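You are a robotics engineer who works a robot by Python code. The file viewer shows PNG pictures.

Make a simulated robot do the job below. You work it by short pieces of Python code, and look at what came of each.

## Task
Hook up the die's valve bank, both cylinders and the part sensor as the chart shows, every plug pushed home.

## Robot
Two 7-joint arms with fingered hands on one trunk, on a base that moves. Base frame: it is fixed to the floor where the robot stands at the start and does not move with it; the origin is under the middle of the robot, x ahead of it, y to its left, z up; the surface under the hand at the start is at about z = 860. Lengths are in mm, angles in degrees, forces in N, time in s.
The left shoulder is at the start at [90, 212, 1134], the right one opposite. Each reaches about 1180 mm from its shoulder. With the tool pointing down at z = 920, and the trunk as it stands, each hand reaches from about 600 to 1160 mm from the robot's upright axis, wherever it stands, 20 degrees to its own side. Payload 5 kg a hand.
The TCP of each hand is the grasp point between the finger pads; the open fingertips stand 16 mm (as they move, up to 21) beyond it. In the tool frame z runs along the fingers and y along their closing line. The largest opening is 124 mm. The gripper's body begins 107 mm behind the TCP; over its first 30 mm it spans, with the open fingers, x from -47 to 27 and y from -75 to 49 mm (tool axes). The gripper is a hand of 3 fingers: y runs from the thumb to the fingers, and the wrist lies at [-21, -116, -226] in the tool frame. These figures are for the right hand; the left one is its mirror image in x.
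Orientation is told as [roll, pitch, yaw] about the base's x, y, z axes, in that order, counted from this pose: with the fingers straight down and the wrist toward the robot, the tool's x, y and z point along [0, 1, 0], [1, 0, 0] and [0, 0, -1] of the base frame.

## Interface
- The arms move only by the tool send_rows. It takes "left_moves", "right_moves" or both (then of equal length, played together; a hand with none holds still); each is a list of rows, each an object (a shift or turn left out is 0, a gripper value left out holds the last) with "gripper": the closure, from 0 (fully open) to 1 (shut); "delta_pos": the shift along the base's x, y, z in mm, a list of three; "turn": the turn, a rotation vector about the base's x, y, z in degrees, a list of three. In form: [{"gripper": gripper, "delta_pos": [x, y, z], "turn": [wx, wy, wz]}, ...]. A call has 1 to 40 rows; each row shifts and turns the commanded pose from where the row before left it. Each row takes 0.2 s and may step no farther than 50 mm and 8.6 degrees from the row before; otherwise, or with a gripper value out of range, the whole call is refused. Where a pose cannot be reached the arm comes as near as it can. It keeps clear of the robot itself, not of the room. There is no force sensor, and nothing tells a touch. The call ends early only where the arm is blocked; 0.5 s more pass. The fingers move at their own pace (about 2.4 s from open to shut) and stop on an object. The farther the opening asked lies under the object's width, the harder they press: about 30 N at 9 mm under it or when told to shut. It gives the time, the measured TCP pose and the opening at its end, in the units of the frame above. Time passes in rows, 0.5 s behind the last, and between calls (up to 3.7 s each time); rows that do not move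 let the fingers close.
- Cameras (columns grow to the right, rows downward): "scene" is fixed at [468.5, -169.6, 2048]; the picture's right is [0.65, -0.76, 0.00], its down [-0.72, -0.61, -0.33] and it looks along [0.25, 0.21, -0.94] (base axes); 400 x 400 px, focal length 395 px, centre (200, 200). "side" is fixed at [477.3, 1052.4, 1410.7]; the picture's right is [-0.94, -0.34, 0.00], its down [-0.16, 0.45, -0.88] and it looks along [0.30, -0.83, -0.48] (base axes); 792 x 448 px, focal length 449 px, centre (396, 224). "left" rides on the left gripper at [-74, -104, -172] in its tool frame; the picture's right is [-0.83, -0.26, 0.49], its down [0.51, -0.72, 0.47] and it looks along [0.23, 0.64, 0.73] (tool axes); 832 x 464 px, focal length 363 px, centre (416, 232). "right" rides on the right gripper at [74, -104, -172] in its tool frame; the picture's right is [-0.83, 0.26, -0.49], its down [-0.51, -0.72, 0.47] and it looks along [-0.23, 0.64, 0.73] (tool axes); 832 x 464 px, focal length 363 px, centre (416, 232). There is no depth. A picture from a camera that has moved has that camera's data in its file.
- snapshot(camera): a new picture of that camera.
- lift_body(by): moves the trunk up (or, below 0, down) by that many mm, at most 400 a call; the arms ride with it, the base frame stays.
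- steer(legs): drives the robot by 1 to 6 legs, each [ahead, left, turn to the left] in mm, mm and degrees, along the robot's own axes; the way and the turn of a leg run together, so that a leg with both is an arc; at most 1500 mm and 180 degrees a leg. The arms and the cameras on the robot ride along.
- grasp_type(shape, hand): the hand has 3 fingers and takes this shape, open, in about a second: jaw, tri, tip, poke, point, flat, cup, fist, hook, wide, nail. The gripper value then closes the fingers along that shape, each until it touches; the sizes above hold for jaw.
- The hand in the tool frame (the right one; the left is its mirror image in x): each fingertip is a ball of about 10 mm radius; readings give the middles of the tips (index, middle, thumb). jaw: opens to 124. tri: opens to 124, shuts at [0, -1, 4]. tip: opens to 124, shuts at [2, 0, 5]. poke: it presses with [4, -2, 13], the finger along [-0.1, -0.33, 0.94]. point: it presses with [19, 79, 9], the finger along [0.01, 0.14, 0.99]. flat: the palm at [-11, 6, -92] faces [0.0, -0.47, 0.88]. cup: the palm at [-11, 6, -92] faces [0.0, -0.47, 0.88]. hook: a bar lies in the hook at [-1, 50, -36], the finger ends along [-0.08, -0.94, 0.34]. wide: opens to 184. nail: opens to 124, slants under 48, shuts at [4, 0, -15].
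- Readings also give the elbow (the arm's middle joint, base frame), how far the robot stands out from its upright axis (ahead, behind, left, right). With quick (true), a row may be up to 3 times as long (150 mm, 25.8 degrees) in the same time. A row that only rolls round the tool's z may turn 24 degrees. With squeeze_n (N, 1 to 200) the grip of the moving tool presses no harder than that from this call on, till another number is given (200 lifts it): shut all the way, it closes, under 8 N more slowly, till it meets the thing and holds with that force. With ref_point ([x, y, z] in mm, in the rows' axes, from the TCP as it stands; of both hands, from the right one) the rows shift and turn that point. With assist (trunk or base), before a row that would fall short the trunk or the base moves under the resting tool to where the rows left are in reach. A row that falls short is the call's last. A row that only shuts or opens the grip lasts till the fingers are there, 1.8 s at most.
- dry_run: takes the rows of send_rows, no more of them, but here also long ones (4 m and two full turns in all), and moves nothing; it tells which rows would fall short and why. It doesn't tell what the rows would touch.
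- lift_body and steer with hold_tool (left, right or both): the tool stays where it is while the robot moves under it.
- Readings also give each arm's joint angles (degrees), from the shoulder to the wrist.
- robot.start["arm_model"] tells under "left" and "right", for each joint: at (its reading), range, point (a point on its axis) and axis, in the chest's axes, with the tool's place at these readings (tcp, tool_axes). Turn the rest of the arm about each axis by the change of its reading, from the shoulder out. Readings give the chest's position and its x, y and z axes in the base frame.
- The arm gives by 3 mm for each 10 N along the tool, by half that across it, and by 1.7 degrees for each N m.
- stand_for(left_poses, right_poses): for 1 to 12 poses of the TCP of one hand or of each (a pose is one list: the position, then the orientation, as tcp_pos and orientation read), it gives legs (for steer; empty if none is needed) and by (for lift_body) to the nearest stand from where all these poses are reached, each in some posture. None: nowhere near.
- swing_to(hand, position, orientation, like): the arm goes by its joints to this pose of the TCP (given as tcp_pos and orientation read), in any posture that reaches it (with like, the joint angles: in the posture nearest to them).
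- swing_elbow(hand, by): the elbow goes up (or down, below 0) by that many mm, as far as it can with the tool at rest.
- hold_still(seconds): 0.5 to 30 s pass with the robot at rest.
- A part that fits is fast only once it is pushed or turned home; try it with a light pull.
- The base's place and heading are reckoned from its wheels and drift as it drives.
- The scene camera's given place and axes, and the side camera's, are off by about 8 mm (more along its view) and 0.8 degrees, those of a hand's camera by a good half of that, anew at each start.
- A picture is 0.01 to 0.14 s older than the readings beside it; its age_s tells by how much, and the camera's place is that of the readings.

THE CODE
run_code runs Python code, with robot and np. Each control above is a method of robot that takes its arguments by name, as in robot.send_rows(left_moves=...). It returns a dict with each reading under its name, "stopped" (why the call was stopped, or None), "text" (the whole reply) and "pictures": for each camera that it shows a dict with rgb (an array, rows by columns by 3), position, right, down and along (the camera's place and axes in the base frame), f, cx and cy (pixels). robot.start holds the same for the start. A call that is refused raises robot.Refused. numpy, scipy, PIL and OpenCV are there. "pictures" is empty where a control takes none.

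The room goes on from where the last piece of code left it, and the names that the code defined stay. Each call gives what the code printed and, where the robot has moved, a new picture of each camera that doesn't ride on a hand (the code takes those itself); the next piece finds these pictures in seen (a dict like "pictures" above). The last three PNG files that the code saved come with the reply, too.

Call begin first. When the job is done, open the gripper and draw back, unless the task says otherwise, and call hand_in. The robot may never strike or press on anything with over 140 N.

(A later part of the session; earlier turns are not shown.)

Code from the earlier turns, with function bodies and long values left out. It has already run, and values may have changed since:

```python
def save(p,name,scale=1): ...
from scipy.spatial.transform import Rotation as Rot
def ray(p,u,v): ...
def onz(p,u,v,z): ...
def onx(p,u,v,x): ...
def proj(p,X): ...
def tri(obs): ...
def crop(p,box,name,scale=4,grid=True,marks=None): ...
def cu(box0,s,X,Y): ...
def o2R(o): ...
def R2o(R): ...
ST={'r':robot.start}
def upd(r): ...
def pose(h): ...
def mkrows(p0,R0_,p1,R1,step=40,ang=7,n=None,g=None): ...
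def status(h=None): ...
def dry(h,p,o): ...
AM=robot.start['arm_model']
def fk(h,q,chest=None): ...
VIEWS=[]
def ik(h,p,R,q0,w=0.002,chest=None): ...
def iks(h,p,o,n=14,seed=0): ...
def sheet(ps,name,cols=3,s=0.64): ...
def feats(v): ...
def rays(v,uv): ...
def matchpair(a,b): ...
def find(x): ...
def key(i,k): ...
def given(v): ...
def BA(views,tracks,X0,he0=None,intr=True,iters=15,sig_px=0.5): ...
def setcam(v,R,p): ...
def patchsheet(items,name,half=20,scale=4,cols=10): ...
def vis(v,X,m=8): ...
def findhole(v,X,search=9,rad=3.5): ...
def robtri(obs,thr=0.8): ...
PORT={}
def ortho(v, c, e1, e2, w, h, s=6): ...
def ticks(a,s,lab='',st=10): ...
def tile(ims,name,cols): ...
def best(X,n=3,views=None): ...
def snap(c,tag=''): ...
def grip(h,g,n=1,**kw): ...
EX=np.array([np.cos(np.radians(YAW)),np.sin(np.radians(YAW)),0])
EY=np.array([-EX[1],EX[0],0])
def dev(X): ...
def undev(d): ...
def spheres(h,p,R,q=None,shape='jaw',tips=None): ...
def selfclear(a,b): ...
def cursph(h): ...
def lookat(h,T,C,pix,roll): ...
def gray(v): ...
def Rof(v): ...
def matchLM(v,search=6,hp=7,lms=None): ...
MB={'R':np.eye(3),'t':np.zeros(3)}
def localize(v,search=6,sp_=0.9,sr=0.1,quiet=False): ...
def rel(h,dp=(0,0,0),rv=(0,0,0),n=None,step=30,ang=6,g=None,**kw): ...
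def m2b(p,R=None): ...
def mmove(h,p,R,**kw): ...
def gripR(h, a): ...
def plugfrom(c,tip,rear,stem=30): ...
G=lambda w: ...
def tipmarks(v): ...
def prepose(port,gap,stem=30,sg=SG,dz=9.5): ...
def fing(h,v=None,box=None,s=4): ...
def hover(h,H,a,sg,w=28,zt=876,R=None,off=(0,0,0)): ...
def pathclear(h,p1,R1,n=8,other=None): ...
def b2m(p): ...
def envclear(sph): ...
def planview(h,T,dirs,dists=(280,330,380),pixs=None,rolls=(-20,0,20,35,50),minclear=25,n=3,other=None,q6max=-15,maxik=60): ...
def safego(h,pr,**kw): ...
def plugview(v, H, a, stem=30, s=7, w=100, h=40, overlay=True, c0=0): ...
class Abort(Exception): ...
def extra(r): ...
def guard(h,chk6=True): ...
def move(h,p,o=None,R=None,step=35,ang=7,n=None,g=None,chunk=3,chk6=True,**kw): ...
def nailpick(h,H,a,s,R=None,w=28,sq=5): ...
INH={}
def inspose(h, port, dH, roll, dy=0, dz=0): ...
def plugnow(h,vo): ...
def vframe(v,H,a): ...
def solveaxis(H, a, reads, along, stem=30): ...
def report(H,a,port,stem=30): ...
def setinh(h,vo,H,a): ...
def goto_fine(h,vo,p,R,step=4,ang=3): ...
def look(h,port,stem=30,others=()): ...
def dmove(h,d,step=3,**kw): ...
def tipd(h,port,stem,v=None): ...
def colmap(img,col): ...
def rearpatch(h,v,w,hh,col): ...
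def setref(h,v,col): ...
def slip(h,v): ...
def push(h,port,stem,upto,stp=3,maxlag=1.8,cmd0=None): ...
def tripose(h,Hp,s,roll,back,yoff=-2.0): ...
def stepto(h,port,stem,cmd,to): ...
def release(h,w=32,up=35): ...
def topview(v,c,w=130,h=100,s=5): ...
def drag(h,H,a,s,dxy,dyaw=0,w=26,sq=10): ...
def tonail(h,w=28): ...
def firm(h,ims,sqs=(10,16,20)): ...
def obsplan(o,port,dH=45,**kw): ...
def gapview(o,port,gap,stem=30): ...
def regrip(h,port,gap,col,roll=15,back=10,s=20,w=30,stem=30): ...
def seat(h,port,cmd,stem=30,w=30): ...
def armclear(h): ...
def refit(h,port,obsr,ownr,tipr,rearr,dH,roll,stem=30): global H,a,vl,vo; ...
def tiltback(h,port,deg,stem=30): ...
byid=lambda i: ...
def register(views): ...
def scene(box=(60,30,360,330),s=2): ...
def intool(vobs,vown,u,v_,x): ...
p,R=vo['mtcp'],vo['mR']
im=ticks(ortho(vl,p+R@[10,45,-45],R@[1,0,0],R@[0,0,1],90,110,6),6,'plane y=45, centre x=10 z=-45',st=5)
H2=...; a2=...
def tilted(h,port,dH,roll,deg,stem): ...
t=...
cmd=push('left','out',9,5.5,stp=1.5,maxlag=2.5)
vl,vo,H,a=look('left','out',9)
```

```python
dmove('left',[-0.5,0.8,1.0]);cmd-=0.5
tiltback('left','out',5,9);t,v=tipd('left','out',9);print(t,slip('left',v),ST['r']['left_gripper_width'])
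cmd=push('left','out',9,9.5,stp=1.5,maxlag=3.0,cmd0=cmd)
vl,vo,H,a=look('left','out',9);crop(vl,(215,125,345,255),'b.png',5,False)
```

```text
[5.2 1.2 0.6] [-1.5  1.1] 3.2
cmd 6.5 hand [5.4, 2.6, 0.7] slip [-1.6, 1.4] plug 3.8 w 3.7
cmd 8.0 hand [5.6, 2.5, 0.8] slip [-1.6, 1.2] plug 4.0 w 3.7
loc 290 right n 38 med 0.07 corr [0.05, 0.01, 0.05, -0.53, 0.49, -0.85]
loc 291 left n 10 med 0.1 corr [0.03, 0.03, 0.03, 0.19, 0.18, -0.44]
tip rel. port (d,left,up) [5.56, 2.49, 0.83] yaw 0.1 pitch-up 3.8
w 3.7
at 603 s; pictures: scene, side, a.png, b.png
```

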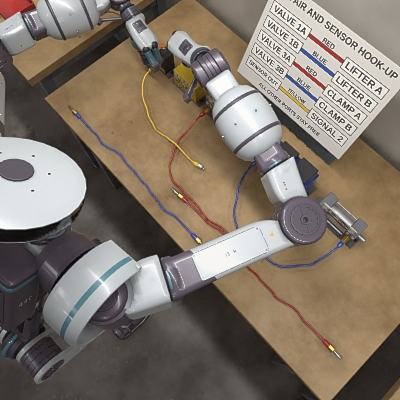

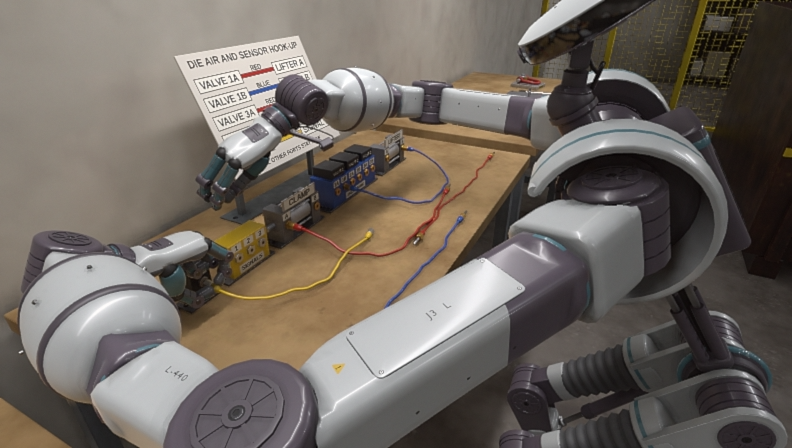

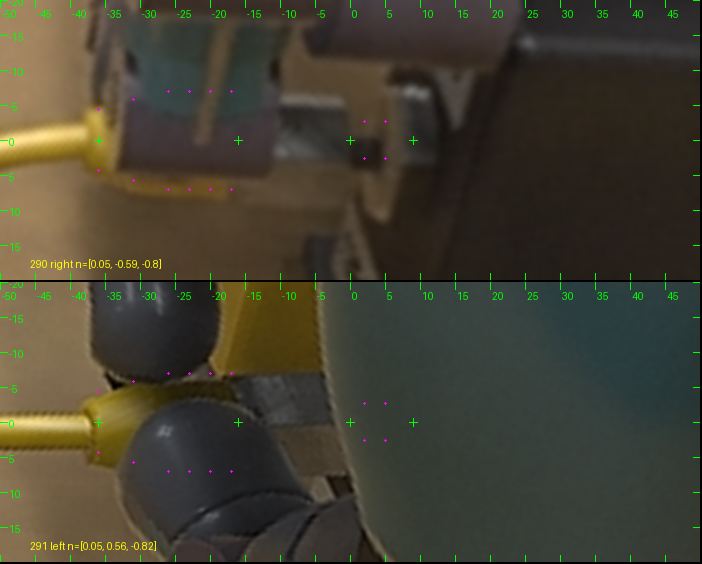

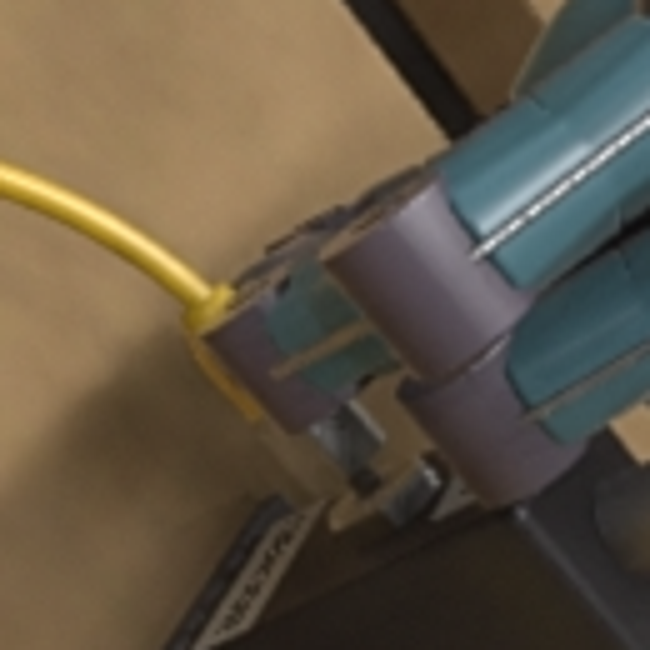

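```python
dmove('left',[0,-2.4,1.8],step=1.5);t,v=tipd('left','out',9);print(t,slip('left',v),ST['r']['left_gripper_width'])
cmd=push('left','out',9,14,stp=1.0,maxlag=7.0,cmd0=cmd)
vl,vo,H,a=look('left','out',9);crop(vl,(215,125,345,255),'b.png',5,False)
```

```text
[6.5 0.6 2.1] [-2.1  1. ] 3.7
cmd 9.0 hand [6.9, 0.5, 2.3] slip [-2.1, 0.9] plug 4.8 w 3.7
cmd 10.0 hand [7.3, 0.8, 2.4] slip [-2.6, 1.0] plug 4.7 w 3.7
cmd 11.0 hand [7.5, 0.9, 2.6] slip [-2.8, 1.0] plug 4.7 w 3.7
cmd 12.0 hand [7.6, -0.2, 2.3] slip [-2.9, 1.0] plug 4.7 w 3.8
loc 298 right n 40 med 0.07 corr [0.09, 0.03, 0.0, -0.44, 0.99, -1.5]
loc 299 left n 12 med 0.2 corr [0.05, 0.02, 0.04, 0.36, 0.09, -0.45]
tip rel. port (d,left,up) [7.56, -0.16, 2.27] yaw 0.4 pitch-up 3.8
w 3.8
at 605 s; pictures: scene, side, a.png, b.png
```

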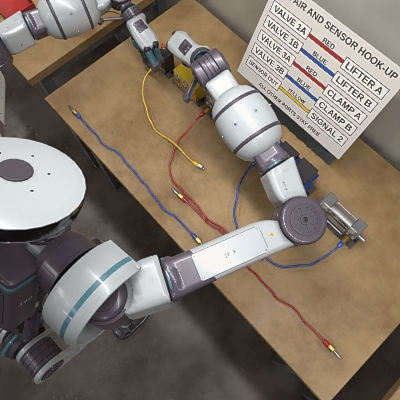

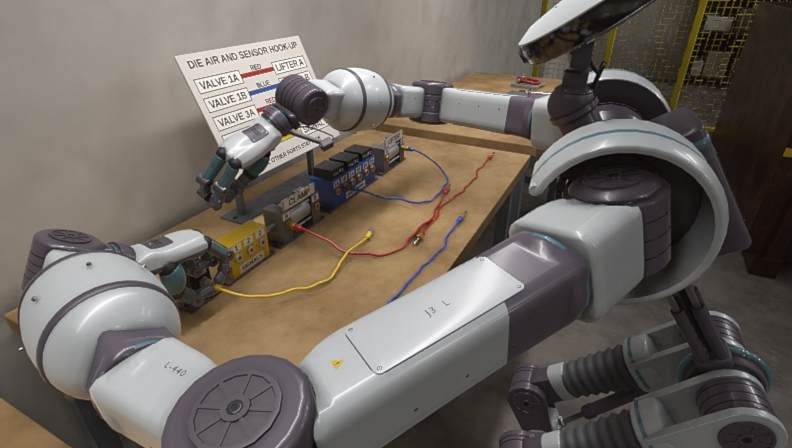

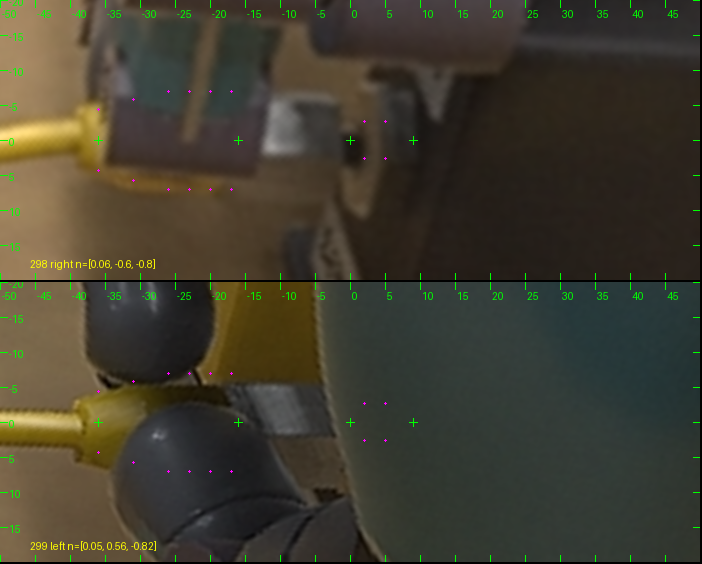

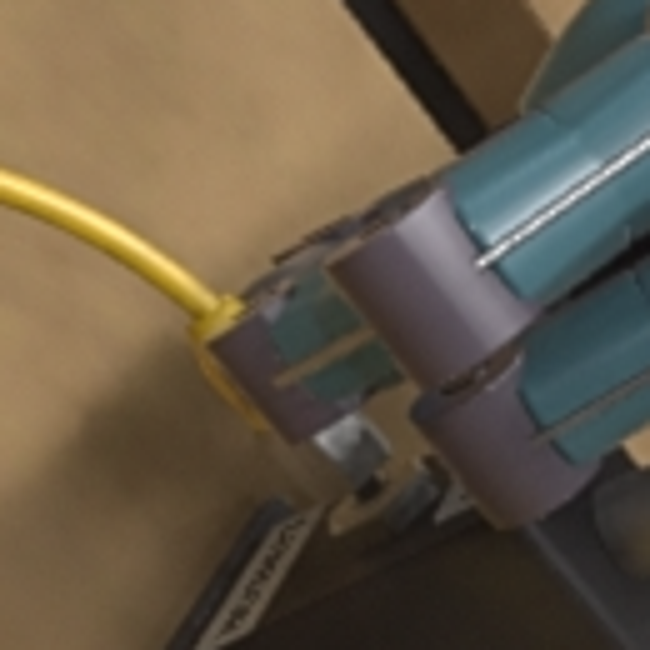

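```python
def tiltrel(h,deg,sp=24):
    v=localize(snap(h),quiet=True);H,a=plugnow(h,v);pin=H-a*sp
    Q=Rot.from_rotvec(EY*np.radians(-deg)).as_matrix();p=pin+Q@(v['mtcp']-pin);R=Q@v['mR']
    goto_fine(h,v,p,R,ang=1.5);INH[h]=(R.T@(H-p),R.T@a)
dmove('left',[-3,0,0]);cmd-=3
grip('left',1,2,squeeze_n=28)
tiltrel('left',4);t,v=tipd('left','out',9);print(t,slip('left',v),ST['r']['left_gripper_width'])
cmd=push('left','out',9,16,stp=1.0,maxlag=9.5,cmd0=cmd)
vl,vo,H,a=look('left','out',9);crop(vl,(215,125,345,255),'b.png',5,False)
```

```text
[ 7.1 -1.7  1.4] [-1.5  0.4] 3.4
cmd 10.0 hand [6.9, -2.0, 1.8] slip [-1.5, 0.4] plug 5.4 w 3.4
cmd 11.0 hand [6.9, -2.1, 1.5] slip [-1.4, 0.4] plug 5.6 w 3.4
cmd 12.0 hand [9.1, -1.5, 1.3] slip [-1.5, 0.5] plug 7.6 w 3.4
cmd 13.0 hand [10.4, -0.9, 1.3] slip [-1.5, 0.5] plug 8.9 w 3.3
cmd 14.0 hand [11.4, -1.5, 1.6] slip [-1.5, 0.5] plug 9.9 w 3.3
cmd 15.0 hand [11.4, -1.6, 1.7] slip [-1.5, 0.5] plug 9.9 w 3.3
cmd 16.0 hand [11.4, -1.4, 1.4] slip [-1.5, 0.4] plug 9.9 w 3.3
loc 310 right n 41 med 0.07 corr [0.11, 0.03, -0.01, -0.52, 1.23, -1.62]
loc 311 left n 7 med 0.2 corr [-0.02, 0.0, -0.01, -0.24, 0.14, -0.06]
tip rel. port (d,left,up) [11.46, -1.35, 1.41] yaw -0.1 pitch-up 3.6
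w 3.3
at 611 s; pictures: scene, side, a.png, b.png
```

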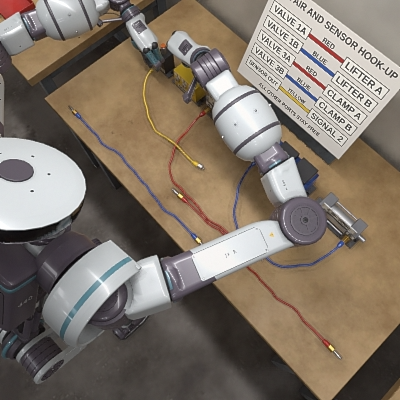

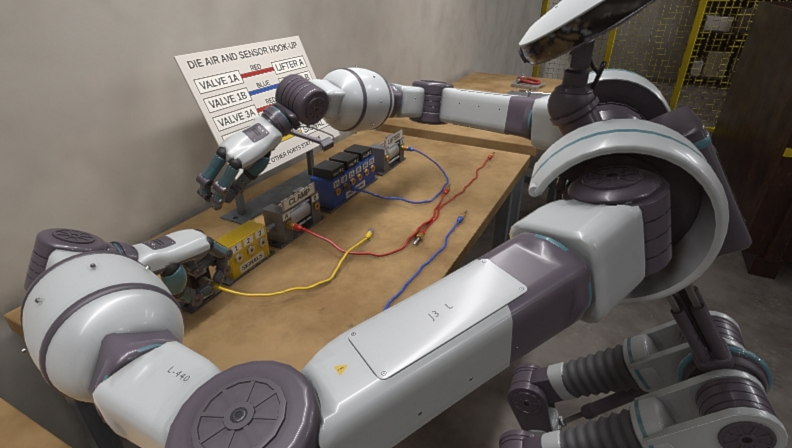

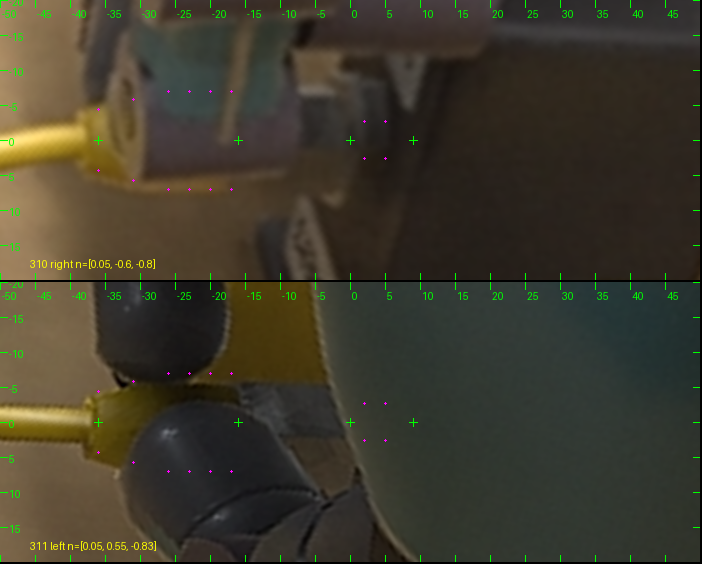

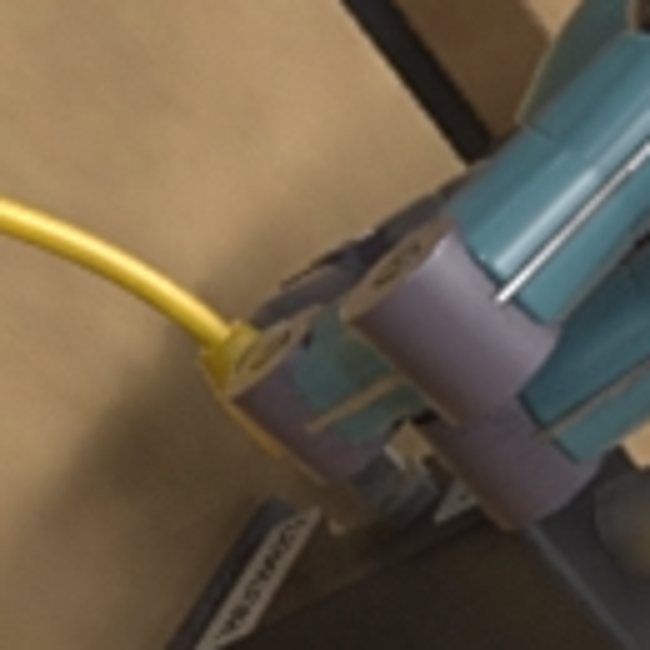

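```python
dmove('left',[-4.8,0,0]);grip('left',G(30),2);dmove('left',[-6,0,0]);Rr=pose('left')[1];rel('left',-Rr[:,2]*42-EX*12,n=4)
tile([gapview('right','out',0,9)],'a.png',1)
```

```text
loc 312 right n 39 med 0.07 corr [0.08, 0.01, 0.05, -0.82, 1.22, -0.75]
at 616 s; pictures: scene, side, a.png
```

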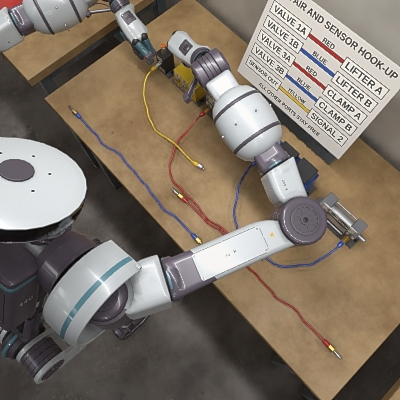

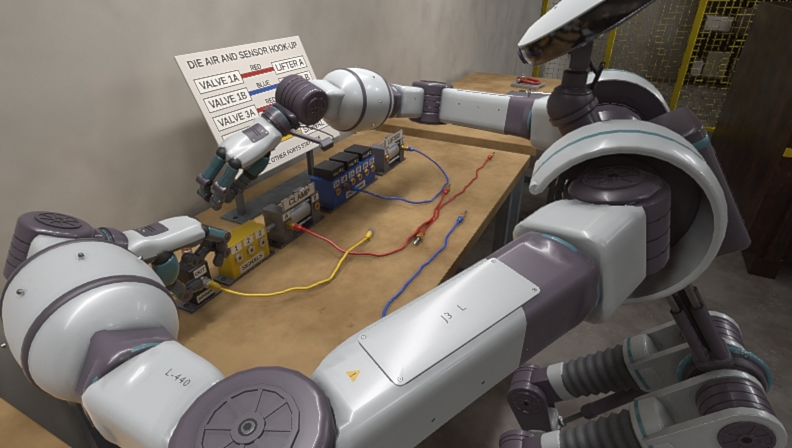

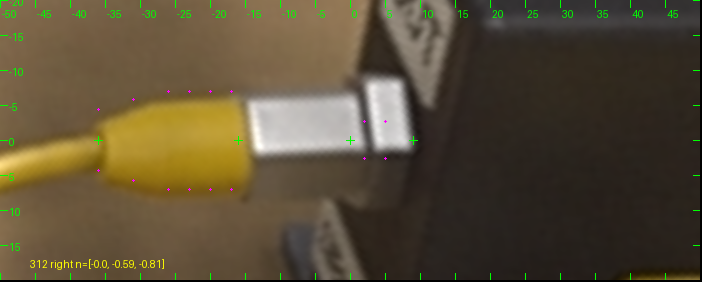

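```python
rel('right',[-25,-40,10],n=2)
ims=regrip('left','out',0,'yellow',stem=9);tile(ims,'a.png',2)
cmd=push('left','out',9,15.5,stp=2,maxlag=8)
for to in (9,6.5,14.5,9.3): cmd=stepto('left','out',9,cmd,to)
release('left',30,38);rel('left',[-25,25,35],n=2)
tile(ims+[gapview('right','out',0,9)],'a.png',2)
```

```text
loc 316 left n 36 med 0.17 corr [0.06, 0.02, -0.0, -0.71, 0.48, 0.0]
tip rel. port (d,left,up) [7.92, -0.6, -0.05] yaw 0.2 pitch-up 0.4
loc 317 left n 35 med 0.18 corr [-0.0, 0.05, 0.07, -1.25, 0.41, -0.22]
tip rel. port (d,left,up) [7.45, -0.74, 0.11] yaw 0.2 pitch-up 0.4
9.8 [[-12.0, 11.4, 5.2], [12.7, 13.0, 4.4], [0.3, -17.1, 2.9]]
cmd 9.5 hand [7.8, -0.7, 0.2] slip [-0.8, -0.2] plug 7.1 w 9.2
cmd 11.5 hand [8.5, -1.0, 0.3] slip [-0.9, -0.2] plug 7.6 w 8.2
cmd 13.5 hand [8.9, -1.0, 0.2] slip [-1.6, -0.2] plug 7.3 w 8.2
cmd 15.5 hand [9.3, -1.1, 0.1] slip [-1.8, -0.5] plug 7.6 w 8.3
cmd 15.5 hand [9.2, -1.2, -0.4] slip [-1.6, -1.0] plug 7.6 w 9.1
cmd 9.0 hand [7.9, -1.0, 0.1] slip [-0.8, -1.1] plug 7.2 w 9.1
cmd 6.5 hand [7.3, -0.8, -0.2] slip [-0.1, -1.1] plug 7.1 w 9.1
cmd 14.5 hand [8.8, -1.1, -0.0] slip [-1.5, -1.2] plug 7.3 w 8.5
cmd 9.3 hand [7.9, -0.9, 0.2] slip [-0.9, -1.2] plug 7.0 w 8.5
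loc 328 right n 32 med 0.1 corr [0.04, 0.02, 0.07, -1.43, 0.98, -0.8]
at 637 s; pictures: scene, side, a.png
```

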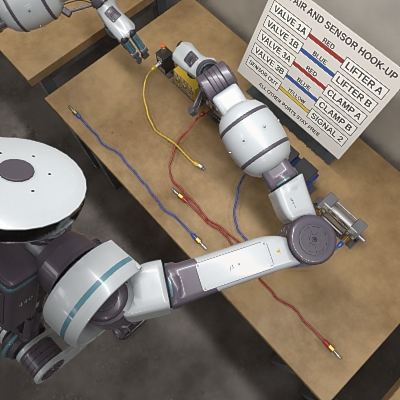

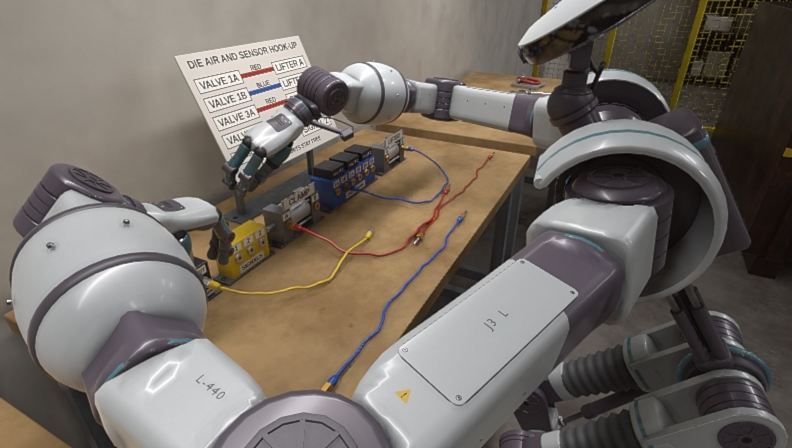

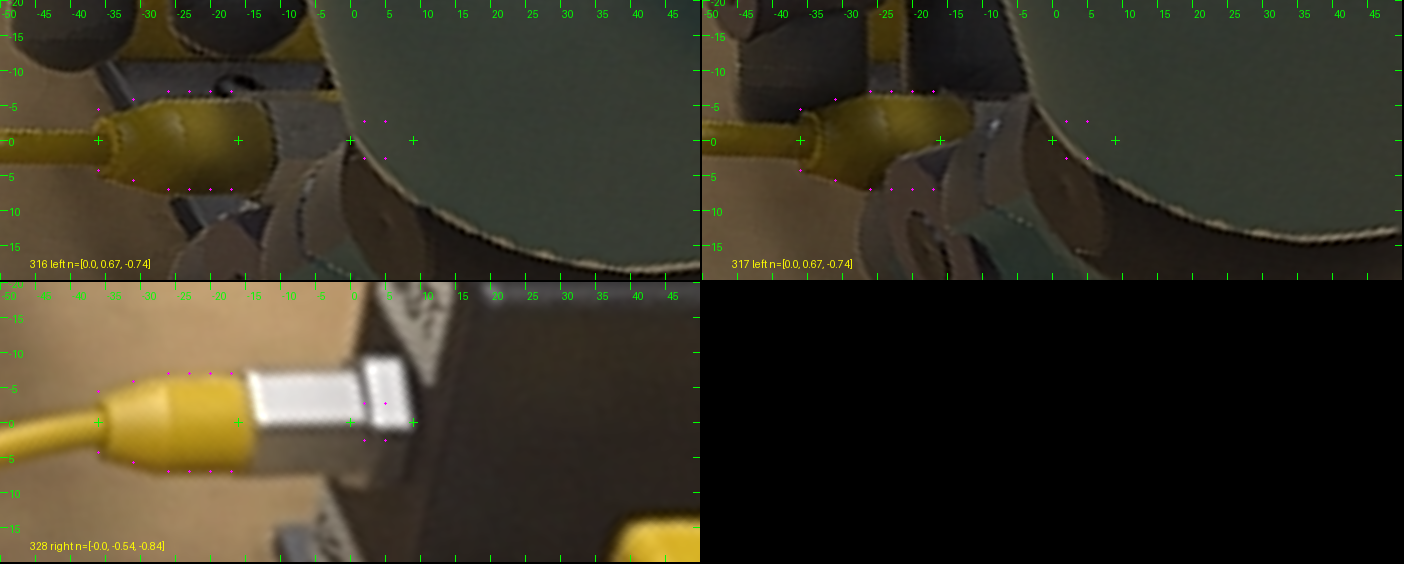

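```python
move('left',[930,690,1040],[0,-5,-70]);grip('left',G(20),1)
move('right',[920,230,1070],[-8,-5,60]);move('right',[850,140,990],[0,0,15]);tonail('right');status()
v=localize(snap('right'));c=np.array([865,195,867.]);tile([topview(v,c,170,150,4)],'a.png',1)
```

```text
left [929.5, 690.4, 1041.1] [-0.2, -5.2, -70.0] w 19.8 q [120.0, 80.9, -71.5, 102.6, 123.9, -75.9, -47.9] elbow [494.7, 950.5, 1144.2]
right [850.6, 140.0, 989.8] [-0.3, 0.2, 14.5] w 27.0 q [124.5, 60.2, -77.4, 142.1, 66.7, -83.7, 67.6] elbow [651.8, -337.4, 1151.7]
t 649.9 base [295.3, 272.8, -0.1] chest [368.0, 272.1, 1147.2]
loc 329 right n 136 med 0.11 corr [0.05, -0.02, 0.08, -0.88, 0.62, -0.13]
at 650 s; pictures: scene, side, a.png
```

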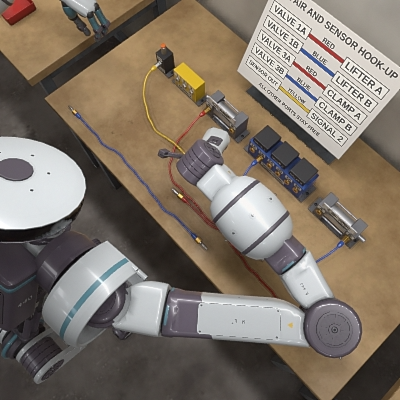

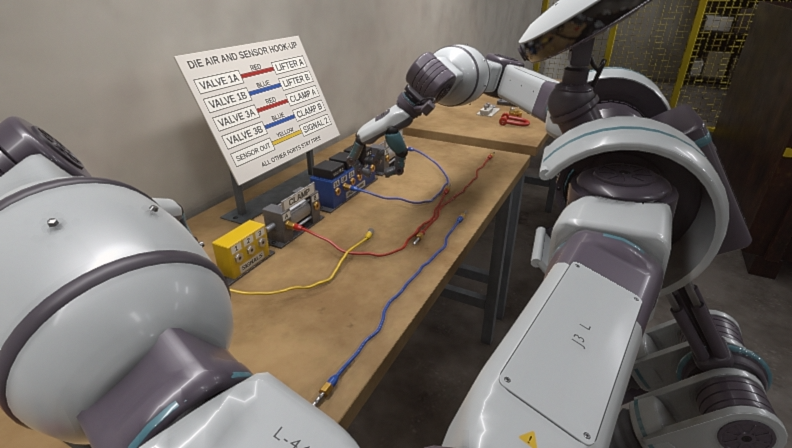

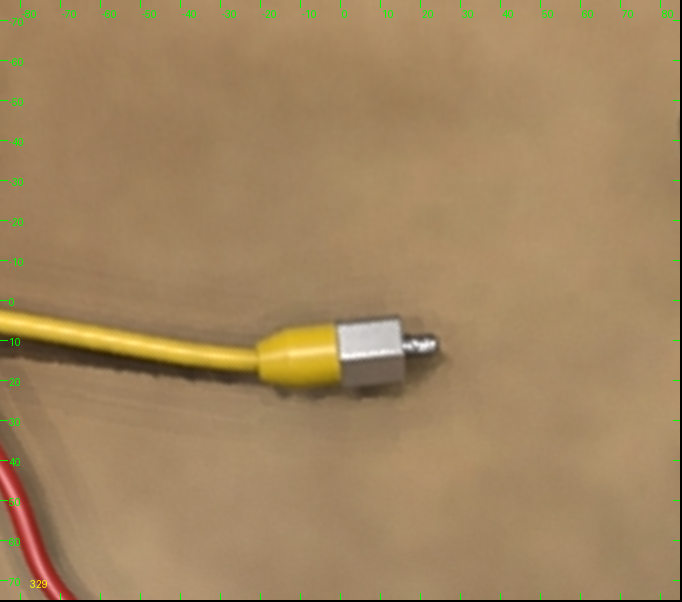

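```python
H,a=plugfrom(c,(24.5,11),(-21,14.8),stem=9)
for z in (910,855):
    q,e=ik('right',m2b(np.r_[(H-a*22)[:2],z]),gripR('right',a),np.array(ST['r']['right_joint angles']));print(q,e)
ims=nailpick('right',H,a,26.5);firm('right',ims);status('right')
```

```text
len 45.7 H [853.2 179.8 867. ] dir -85.2
[117.8  47.5 -84.1 141.7  51.8 -92.8  86.9] 0.00022029165735213194
[112.1  47.7 -87.4 141.1  43.6 -90.9  87.3] 0.0002632516898287245
loc 330 right n 53 med 0.16 corr [0.07, -0.0, 0.09, -0.4, 0.77, -1.04]
hover [ 1.2 -0.2 22.7] [ 0.2 -0.   0.1] 26.7
last [ 0.3  0.6 -5.1]
 t 653.7 tcp [851.5 201.8 855.2] read [851.7, 203.4, 854.8] w 27.6 [[5.3, 24.9, -14.0], [-12.5, -4.6, -57.1], [3.1, -25.4, -16.1]]
 t 655.2 tcp [851.8 202.1 854.6] read [852.5, 204.5, 855.5] w 11.7 [[5.9, 13.5, -15.7], [-12.7, -4.9, -62.0], [4.0, -18.2, -17.1]]
 t 656.3 tcp [851.2 202.7 867.2] read [850.9, 205.8, 866.3] w 10.7 [[5.1, 14.1, -15.1], [-13.0, -4.1, -67.6], [3.3, -17.6, -15.4]]
 t 661.2 tcp [851.4 202.5 866.9] read [851.1, 205.6, 866.1] w 9.0 [[6.5, 14.6, -14.0], [-13.2, -3.7, -61.6], [2.7, -18.6, -15.8]]
right [851.1, 205.6, 866.1] [0.1, -0.2, 4.9] w 9.0 q [112.5, 47.7, -87.1, 141.2, 44.4, -90.8, 87.2] elbow [728.9, -273.5, 1080.8]
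t 661.2 base [295.3, 272.8, -0.1] chest [367.8, 272.5, 1152.8]
at 661 s; pictures: scene, side, a.png
```

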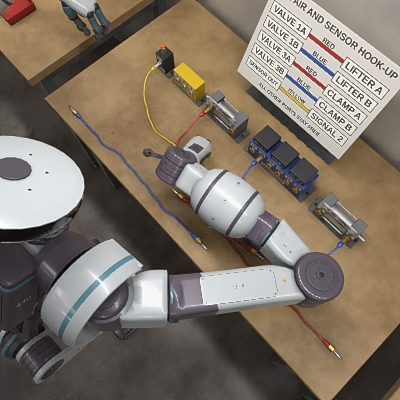

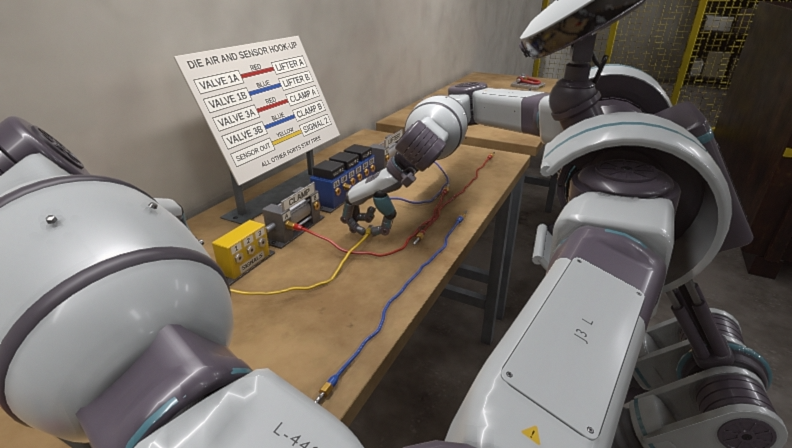

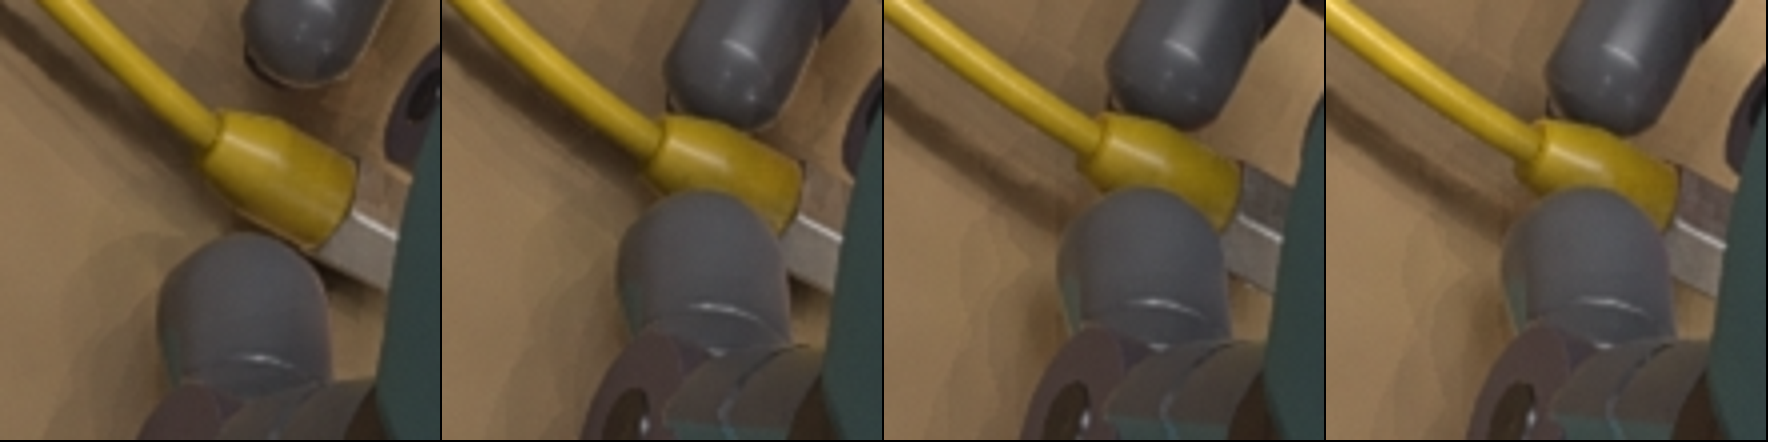

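```python
INH['right']=(np.array([-22,-2.4,-12.0]),np.array([-0.982,0,-0.19]))
rel('right',[3,12,25],n=4)
mmove('right',[868,240,922],o2R([0,0,30]),step=9,ang=4.5);ims=[fing('right')]
mmove('right',[895,320,925],o2R([0,0,65]),step=9,ang=4.5);ims.append(fing('right'))
mmove('right',undev([-95,320,908]),o2R([0,0,82]),step=9,ang=4.5)
mmove('right',*inspose('right','s2',32,25),step=8,ang=4);ims.append(fing('right'));tile(ims,'a.png',3);status()
c1=obsplan('left','s2',dH=25,dirs=[(75,35),(80,35),(80,30),(75,30),(70,30),(80,25)],rolls=(10,20,30,40))
```

```text
t 664.1 tcp [867.  240.2 922.3] read [867.6, 242.9, 922.6] w 9.0 [[6.5, 14.6, -14.0], [-13.2, -3.7, -61.6], [2.7, -18.6, -15.8]]
 t 667.2 tcp [895.6 319.8 924. ] read [896.7, 323.1, 923.6] w 4.4 [[6.2, 12.4, -13.5], [-13.3, -2.3, -69.7], [2.6, -16.6, -16.1]]
  elbow raised right [ 782.2 -154.   980.1] -> [804.4, -170.6, 1090.5]
 t 673.9 tcp [970.5 418.2 903.5] read [970.2, 422.8, 903.3] w 4.4 [[6.3, 11.2, -13.8], [-13.3, -2.3, -69.7], [2.6, -16.6, -16.1]]
left [929.5, 690.3, 1039.9] [-0.2, -5.2, -70.0] w 19.8 q [118.8, 80.9, -70.1, 102.6, 123.7, -76.1, -47.7] elbow [495.1, 952.1, 1139.9]
right [970.2, 422.8, 903.3] [11.0, -25.1, 82.4] w 4.4 q [117.8, 33.3, -92.7, 99.8, 129.1, -32.8, -41.1] elbow [804.4, -170.6, 1090.5]
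t 673.9 base [295.3, 272.8, -0.1] chest [369.5, 271.5, 1147.8]
0 (75, 35, 300, (600, 300), 30) [1071.  478. 1027.] [ 20. -34. -99.] [102.  58. -58.  90. 141. -62. -82.] [32. 48.] path (32, 48, np.float64(0.0))
1 (80, 35, 300, (600, 300), 30) [1076.  471. 1027.] [  20.  -34. -104.] [103.  55. -58.  86. 142. -68. -84.] [32. 47.] path (32, 47, np.float64(0.0))
2 (75, 35, 300, (600, 300), 40) [1059.  469. 1037.] [  29.  -31. -109.] [102.  58. -57.  92. 141. -64. -89.] [43. 37.] path (43, 37, np.float64(0.0))
3 (80, 35, 300, (600, 300), 40) [1064.  464. 1037.] [  29.  -31. -114.] [103.  55. -57.  88. 142. -70. -92.] [43. 36.] path (43, 36, np.float64(0.0))
at 674 s; pictures: scene, side, a.png
```

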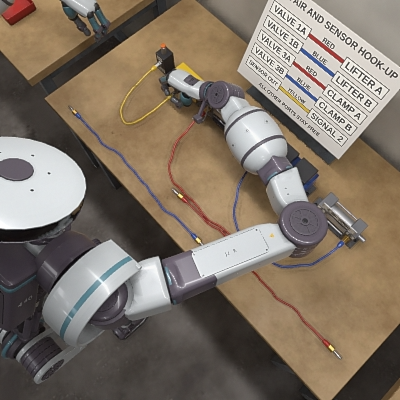

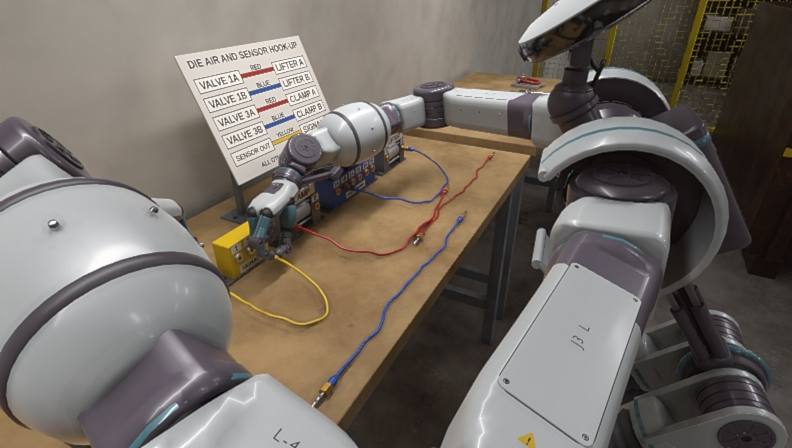

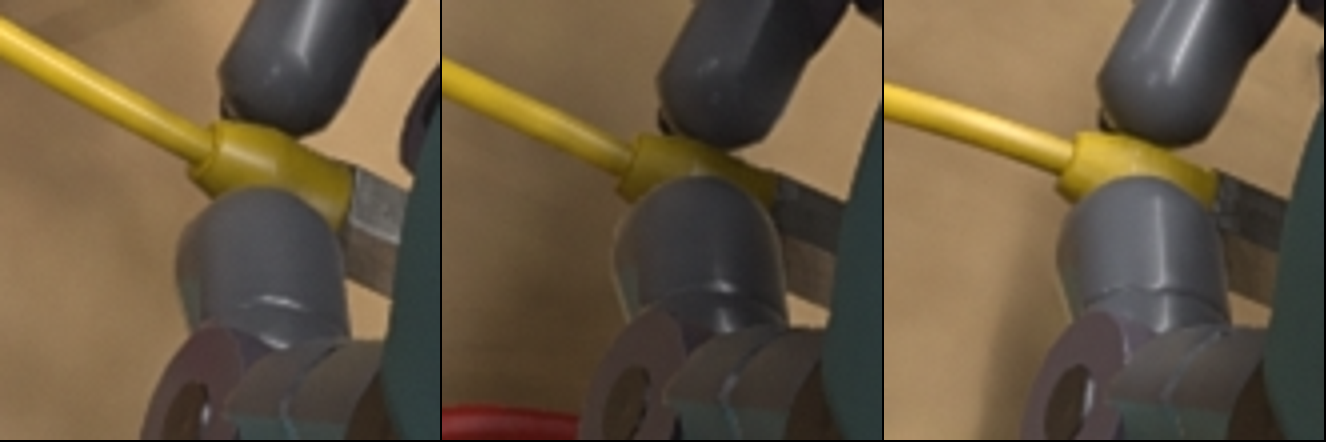

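```python
def guard(h,chk6=True):
    r=ST['r'];e=np.array(r[h+'_elbow']);q=np.array(r[h+'_joint angles']);rg=np.array(AM[h]['range'])
    if e[2]<1045:
        upd(robot.swing_elbow(hand=h,by=float(1110-e[2])));print('  elbow raised',h,e,'->',ST['r'][h+'_elbow'])
        if ST['r'][h+'_elbow'][2]<1000: raise Abort('elbow low')
    if chk6 and q[5]>-10: raise Abort('wrist nearly straight %s'%q)
    if min(q[6]-rg[6,0],rg[6,1]-q[6],q[4]-rg[4,0],rg[4,1]-q[4])<8: raise Abort('wrist near limit %s'%q)
def move(h,p,o=None,R=None,step=35,ang=7,n=None,g=None,chunk=3,chk6=True,**kw):
    p0,R0_=pose(h)
    if R is None: R=o2R(o) if o is not None else R0_
    rows=mkrows(p0,R0_,p,R,step,ang,n,g)
    if step<=15: chunk=4
    for i in range(0,len(rows),chunk):
        r=upd(robot.send_rows(**{h+'_moves':rows[i:i+chunk]},**kw))
        if r.get('stopped') or extra(r): status(h);raise Abort(str(extra(r)))
        guard(h,chk6)
    return r
print(armclear('right'))
c1=obsplan('left','s2',dH=25,dirs=[(75,35),(75,30),(70,32)],dists=(335,),rolls=(20,30,40),n=3)
safego('left',c1[0]);status('left')
vl,vo,H,a=look('right','s2',9);save(vl,'b.png')
```

```text
[22, 82, 66, 5, 104, 21, 59, 14, 18, 169]
0 (70, 32, 335, (680, 200), 30) [1106.  585. 1007.] [  8. -32. -62.] [105.  69. -66.  95. 132. -42. -59.] [ 30. 150.] path (30, 150, np.float64(0.0))
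1 (75, 35, 335, (560, 200), 40) [1082.  523. 1027.] [  29.  -18. -103.] [108.  62. -63.  93. 130. -63. -86.] [37. 78.] path (37, 78, np.float64(0.0))
2 (75, 35, 335, (600, 80), 40) [1126.  576. 1015.] [ 30. -12. -84.] [112.  64. -68.  94. 115. -52. -70.] [ 28. 132.] path (28, 132, np.float64(0.0))
left [1105.7, 583.7, 1007.0] [8.0, -31.5, -62.4] w 19.9 q [108.4, 69.4, -69.8, 94.9, 132.8, -41.3, -59.0] elbow [580.8, 918.5, 1096.0]
t 676.3 base [295.3, 272.8, -0.1] chest [368.3, 272.1, 1146.6]
loc 339 left n 140 med 0.1 corr [-0.01, 0.11, 0.06, -1.62, 1.17, -0.25]
loc 340 right n 0 med 0 corr [0.0, 0.0, 0.0, 0.0, 0.0, 0.0]
tip rel. port (d,left,up) [-23.76, -0.88, -0.29] yaw -0.0 pitch-up 0.0
w 4.4
at 676 s; pictures: scene, side, a.png, b.png
```

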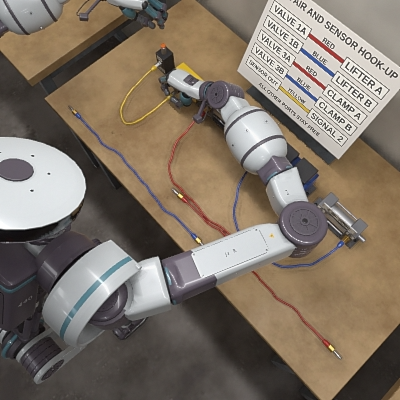

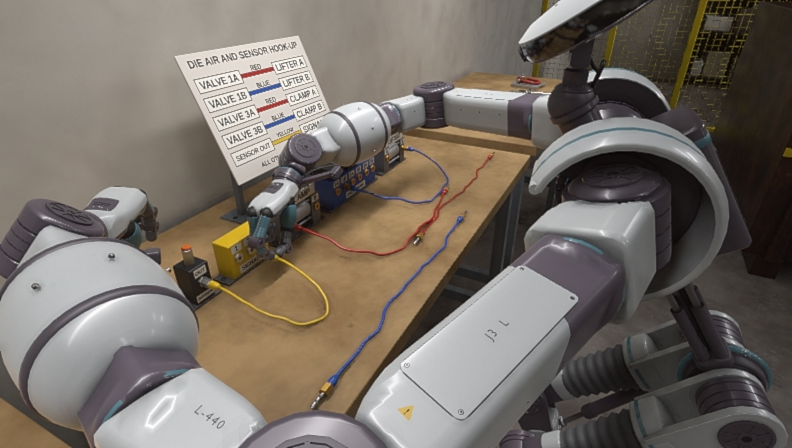

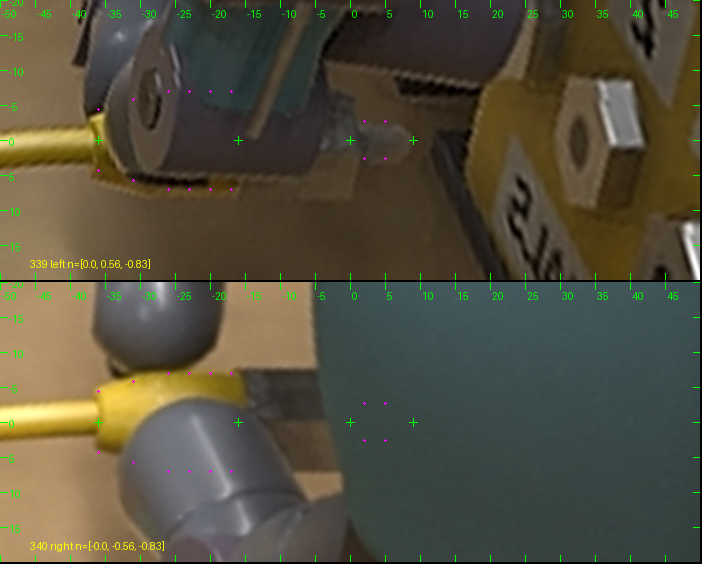

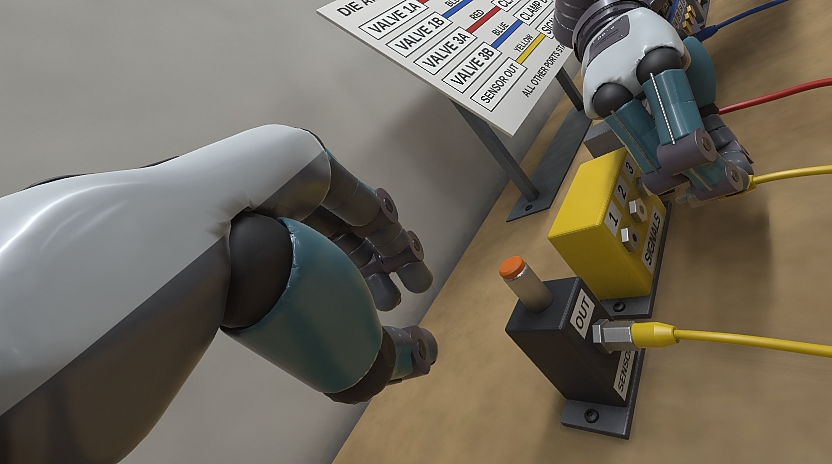

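```python
good=[VIEWS[i] for i in (255+16,312,316,328,329,330,339,284,274)]
print([(v['id'],np.round(v['position']-(MB['R']@v['prior'][1]+MB['t']),1).tolist()) for v in good])
register(good)
localize(vo,search=8)
crop(vo,(0,0,832,464),'a.png',2,False,[proj(vo,PORT[k]) for k in ('s1','s2','s3','out','cA')])
```

```text
[(271, [-1.0, 1.2, -0.8]), (312, [-0.8, 1.2, -0.8]), (316, [-0.7, 0.5, 0.0]), (328, [-1.4, 1.0, -0.8]), (329, [-0.9, 0.6, -0.1]), (330, [-0.4, 0.8, -1.0]), (339, [-1.6, 1.2, -0.2]), (284, [0.1, 0.2, 0.0]), (274, [-0.3, -0.1, 0.0])]
rot [0.04, 0.02, -0.05] shift at hand [-0.8, -2.4, -0.1]
loc 340 right n 0 med 0 corr [0.0, 0.0, 0.0, 0.0, 0.0, 0.0]
at 676 s; pictures: a.png
```

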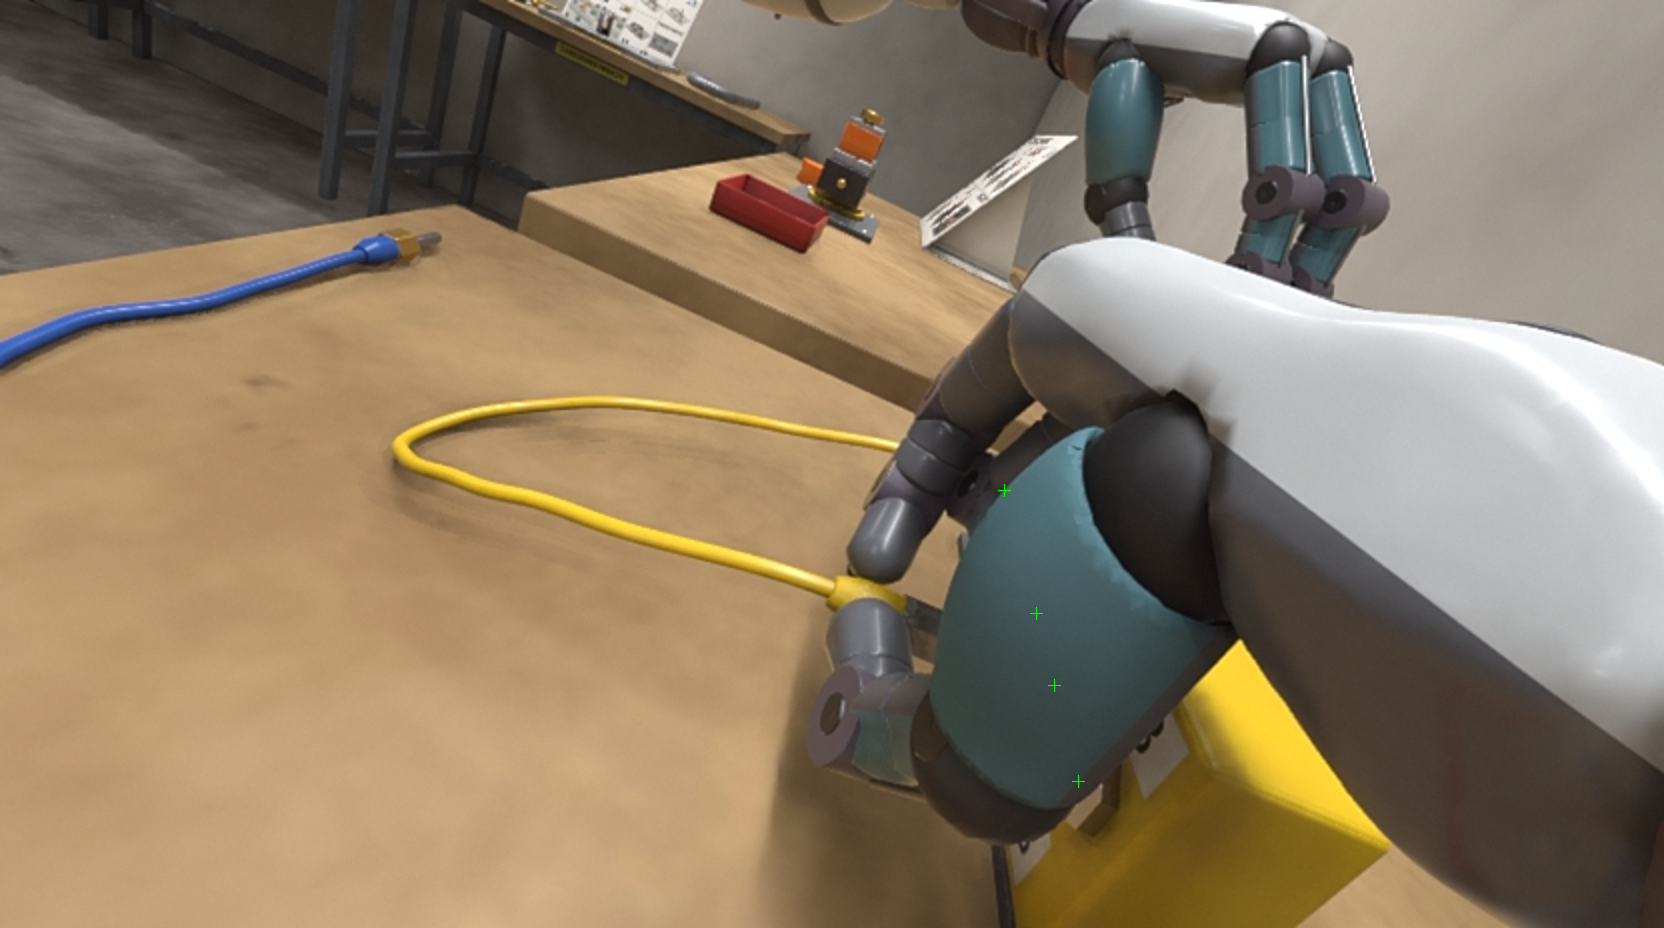

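```python
H,a=plugnow('right',localize(vo,quiet=True));H_old,a_old=None,None
print(INH['right'])
# readings were taken on the earlier overlay: rebuild it with the earlier registration for a consistent frame
tile([plugview(w,H,a,9)[0] for w in (vl,vo)],'a.png',1);report(H,a,'s2',9)
```

```text
(array([-22. ,  -2.4, -12. ]), array([-1. ,  0. , -0.2]))
tip rel. port (d,left,up) [-24.6, -0.16, -0.69] yaw 0.0 pitch-up 0.0
at 676 s; pictures: a.png
```

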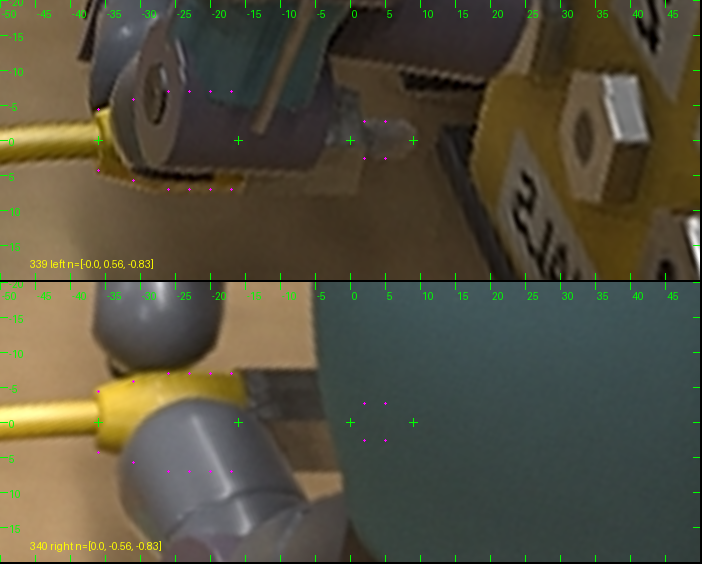

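```python
H2,a2=solveaxis(H,a,[(vl,[(5,-0.3),(-2,-0.2),(-36,0.2)]),(vo,[(-36,-0.5),(-5,-0.3)])],[(vl,9.0,-0.3,9),(vo,-36,-0.5,-36)])
report(H2,a2,'s2',9);setinh('right',vo,H2,a2)
goto_fine('right',vo,*tilted('right','s2',13.5,25,3,9))
vl,vo,H,a=look('right','s2',9);crop(vo,(440,290,720,464),'b.png',4,False,[m[1] for m in matchLM(vo,4)])
```

```text
along [-0.   0.1]
tip rel. port (d,left,up) [-24.59, -0.28, -0.36] yaw -0.9 pitch-up 0.2
in hand [-21.96, -2.24, -12.26] [-0.98, -0.014, -0.2]
loc 341 left n 122 med 0.1 corr [0.03, 0.06, 0.02, -0.77, 0.34, 0.03]
loc 342 right n 0 med 0 corr [0.0, 0.0, 0.0, 0.0, 0.0, 0.0]
tip rel. port (d,left,up) [-4.54, 0.08, -0.16] yaw -0.0 pitch-up 2.9
w 4.3
at 678 s; pictures: scene, side, a.png, b.png
```

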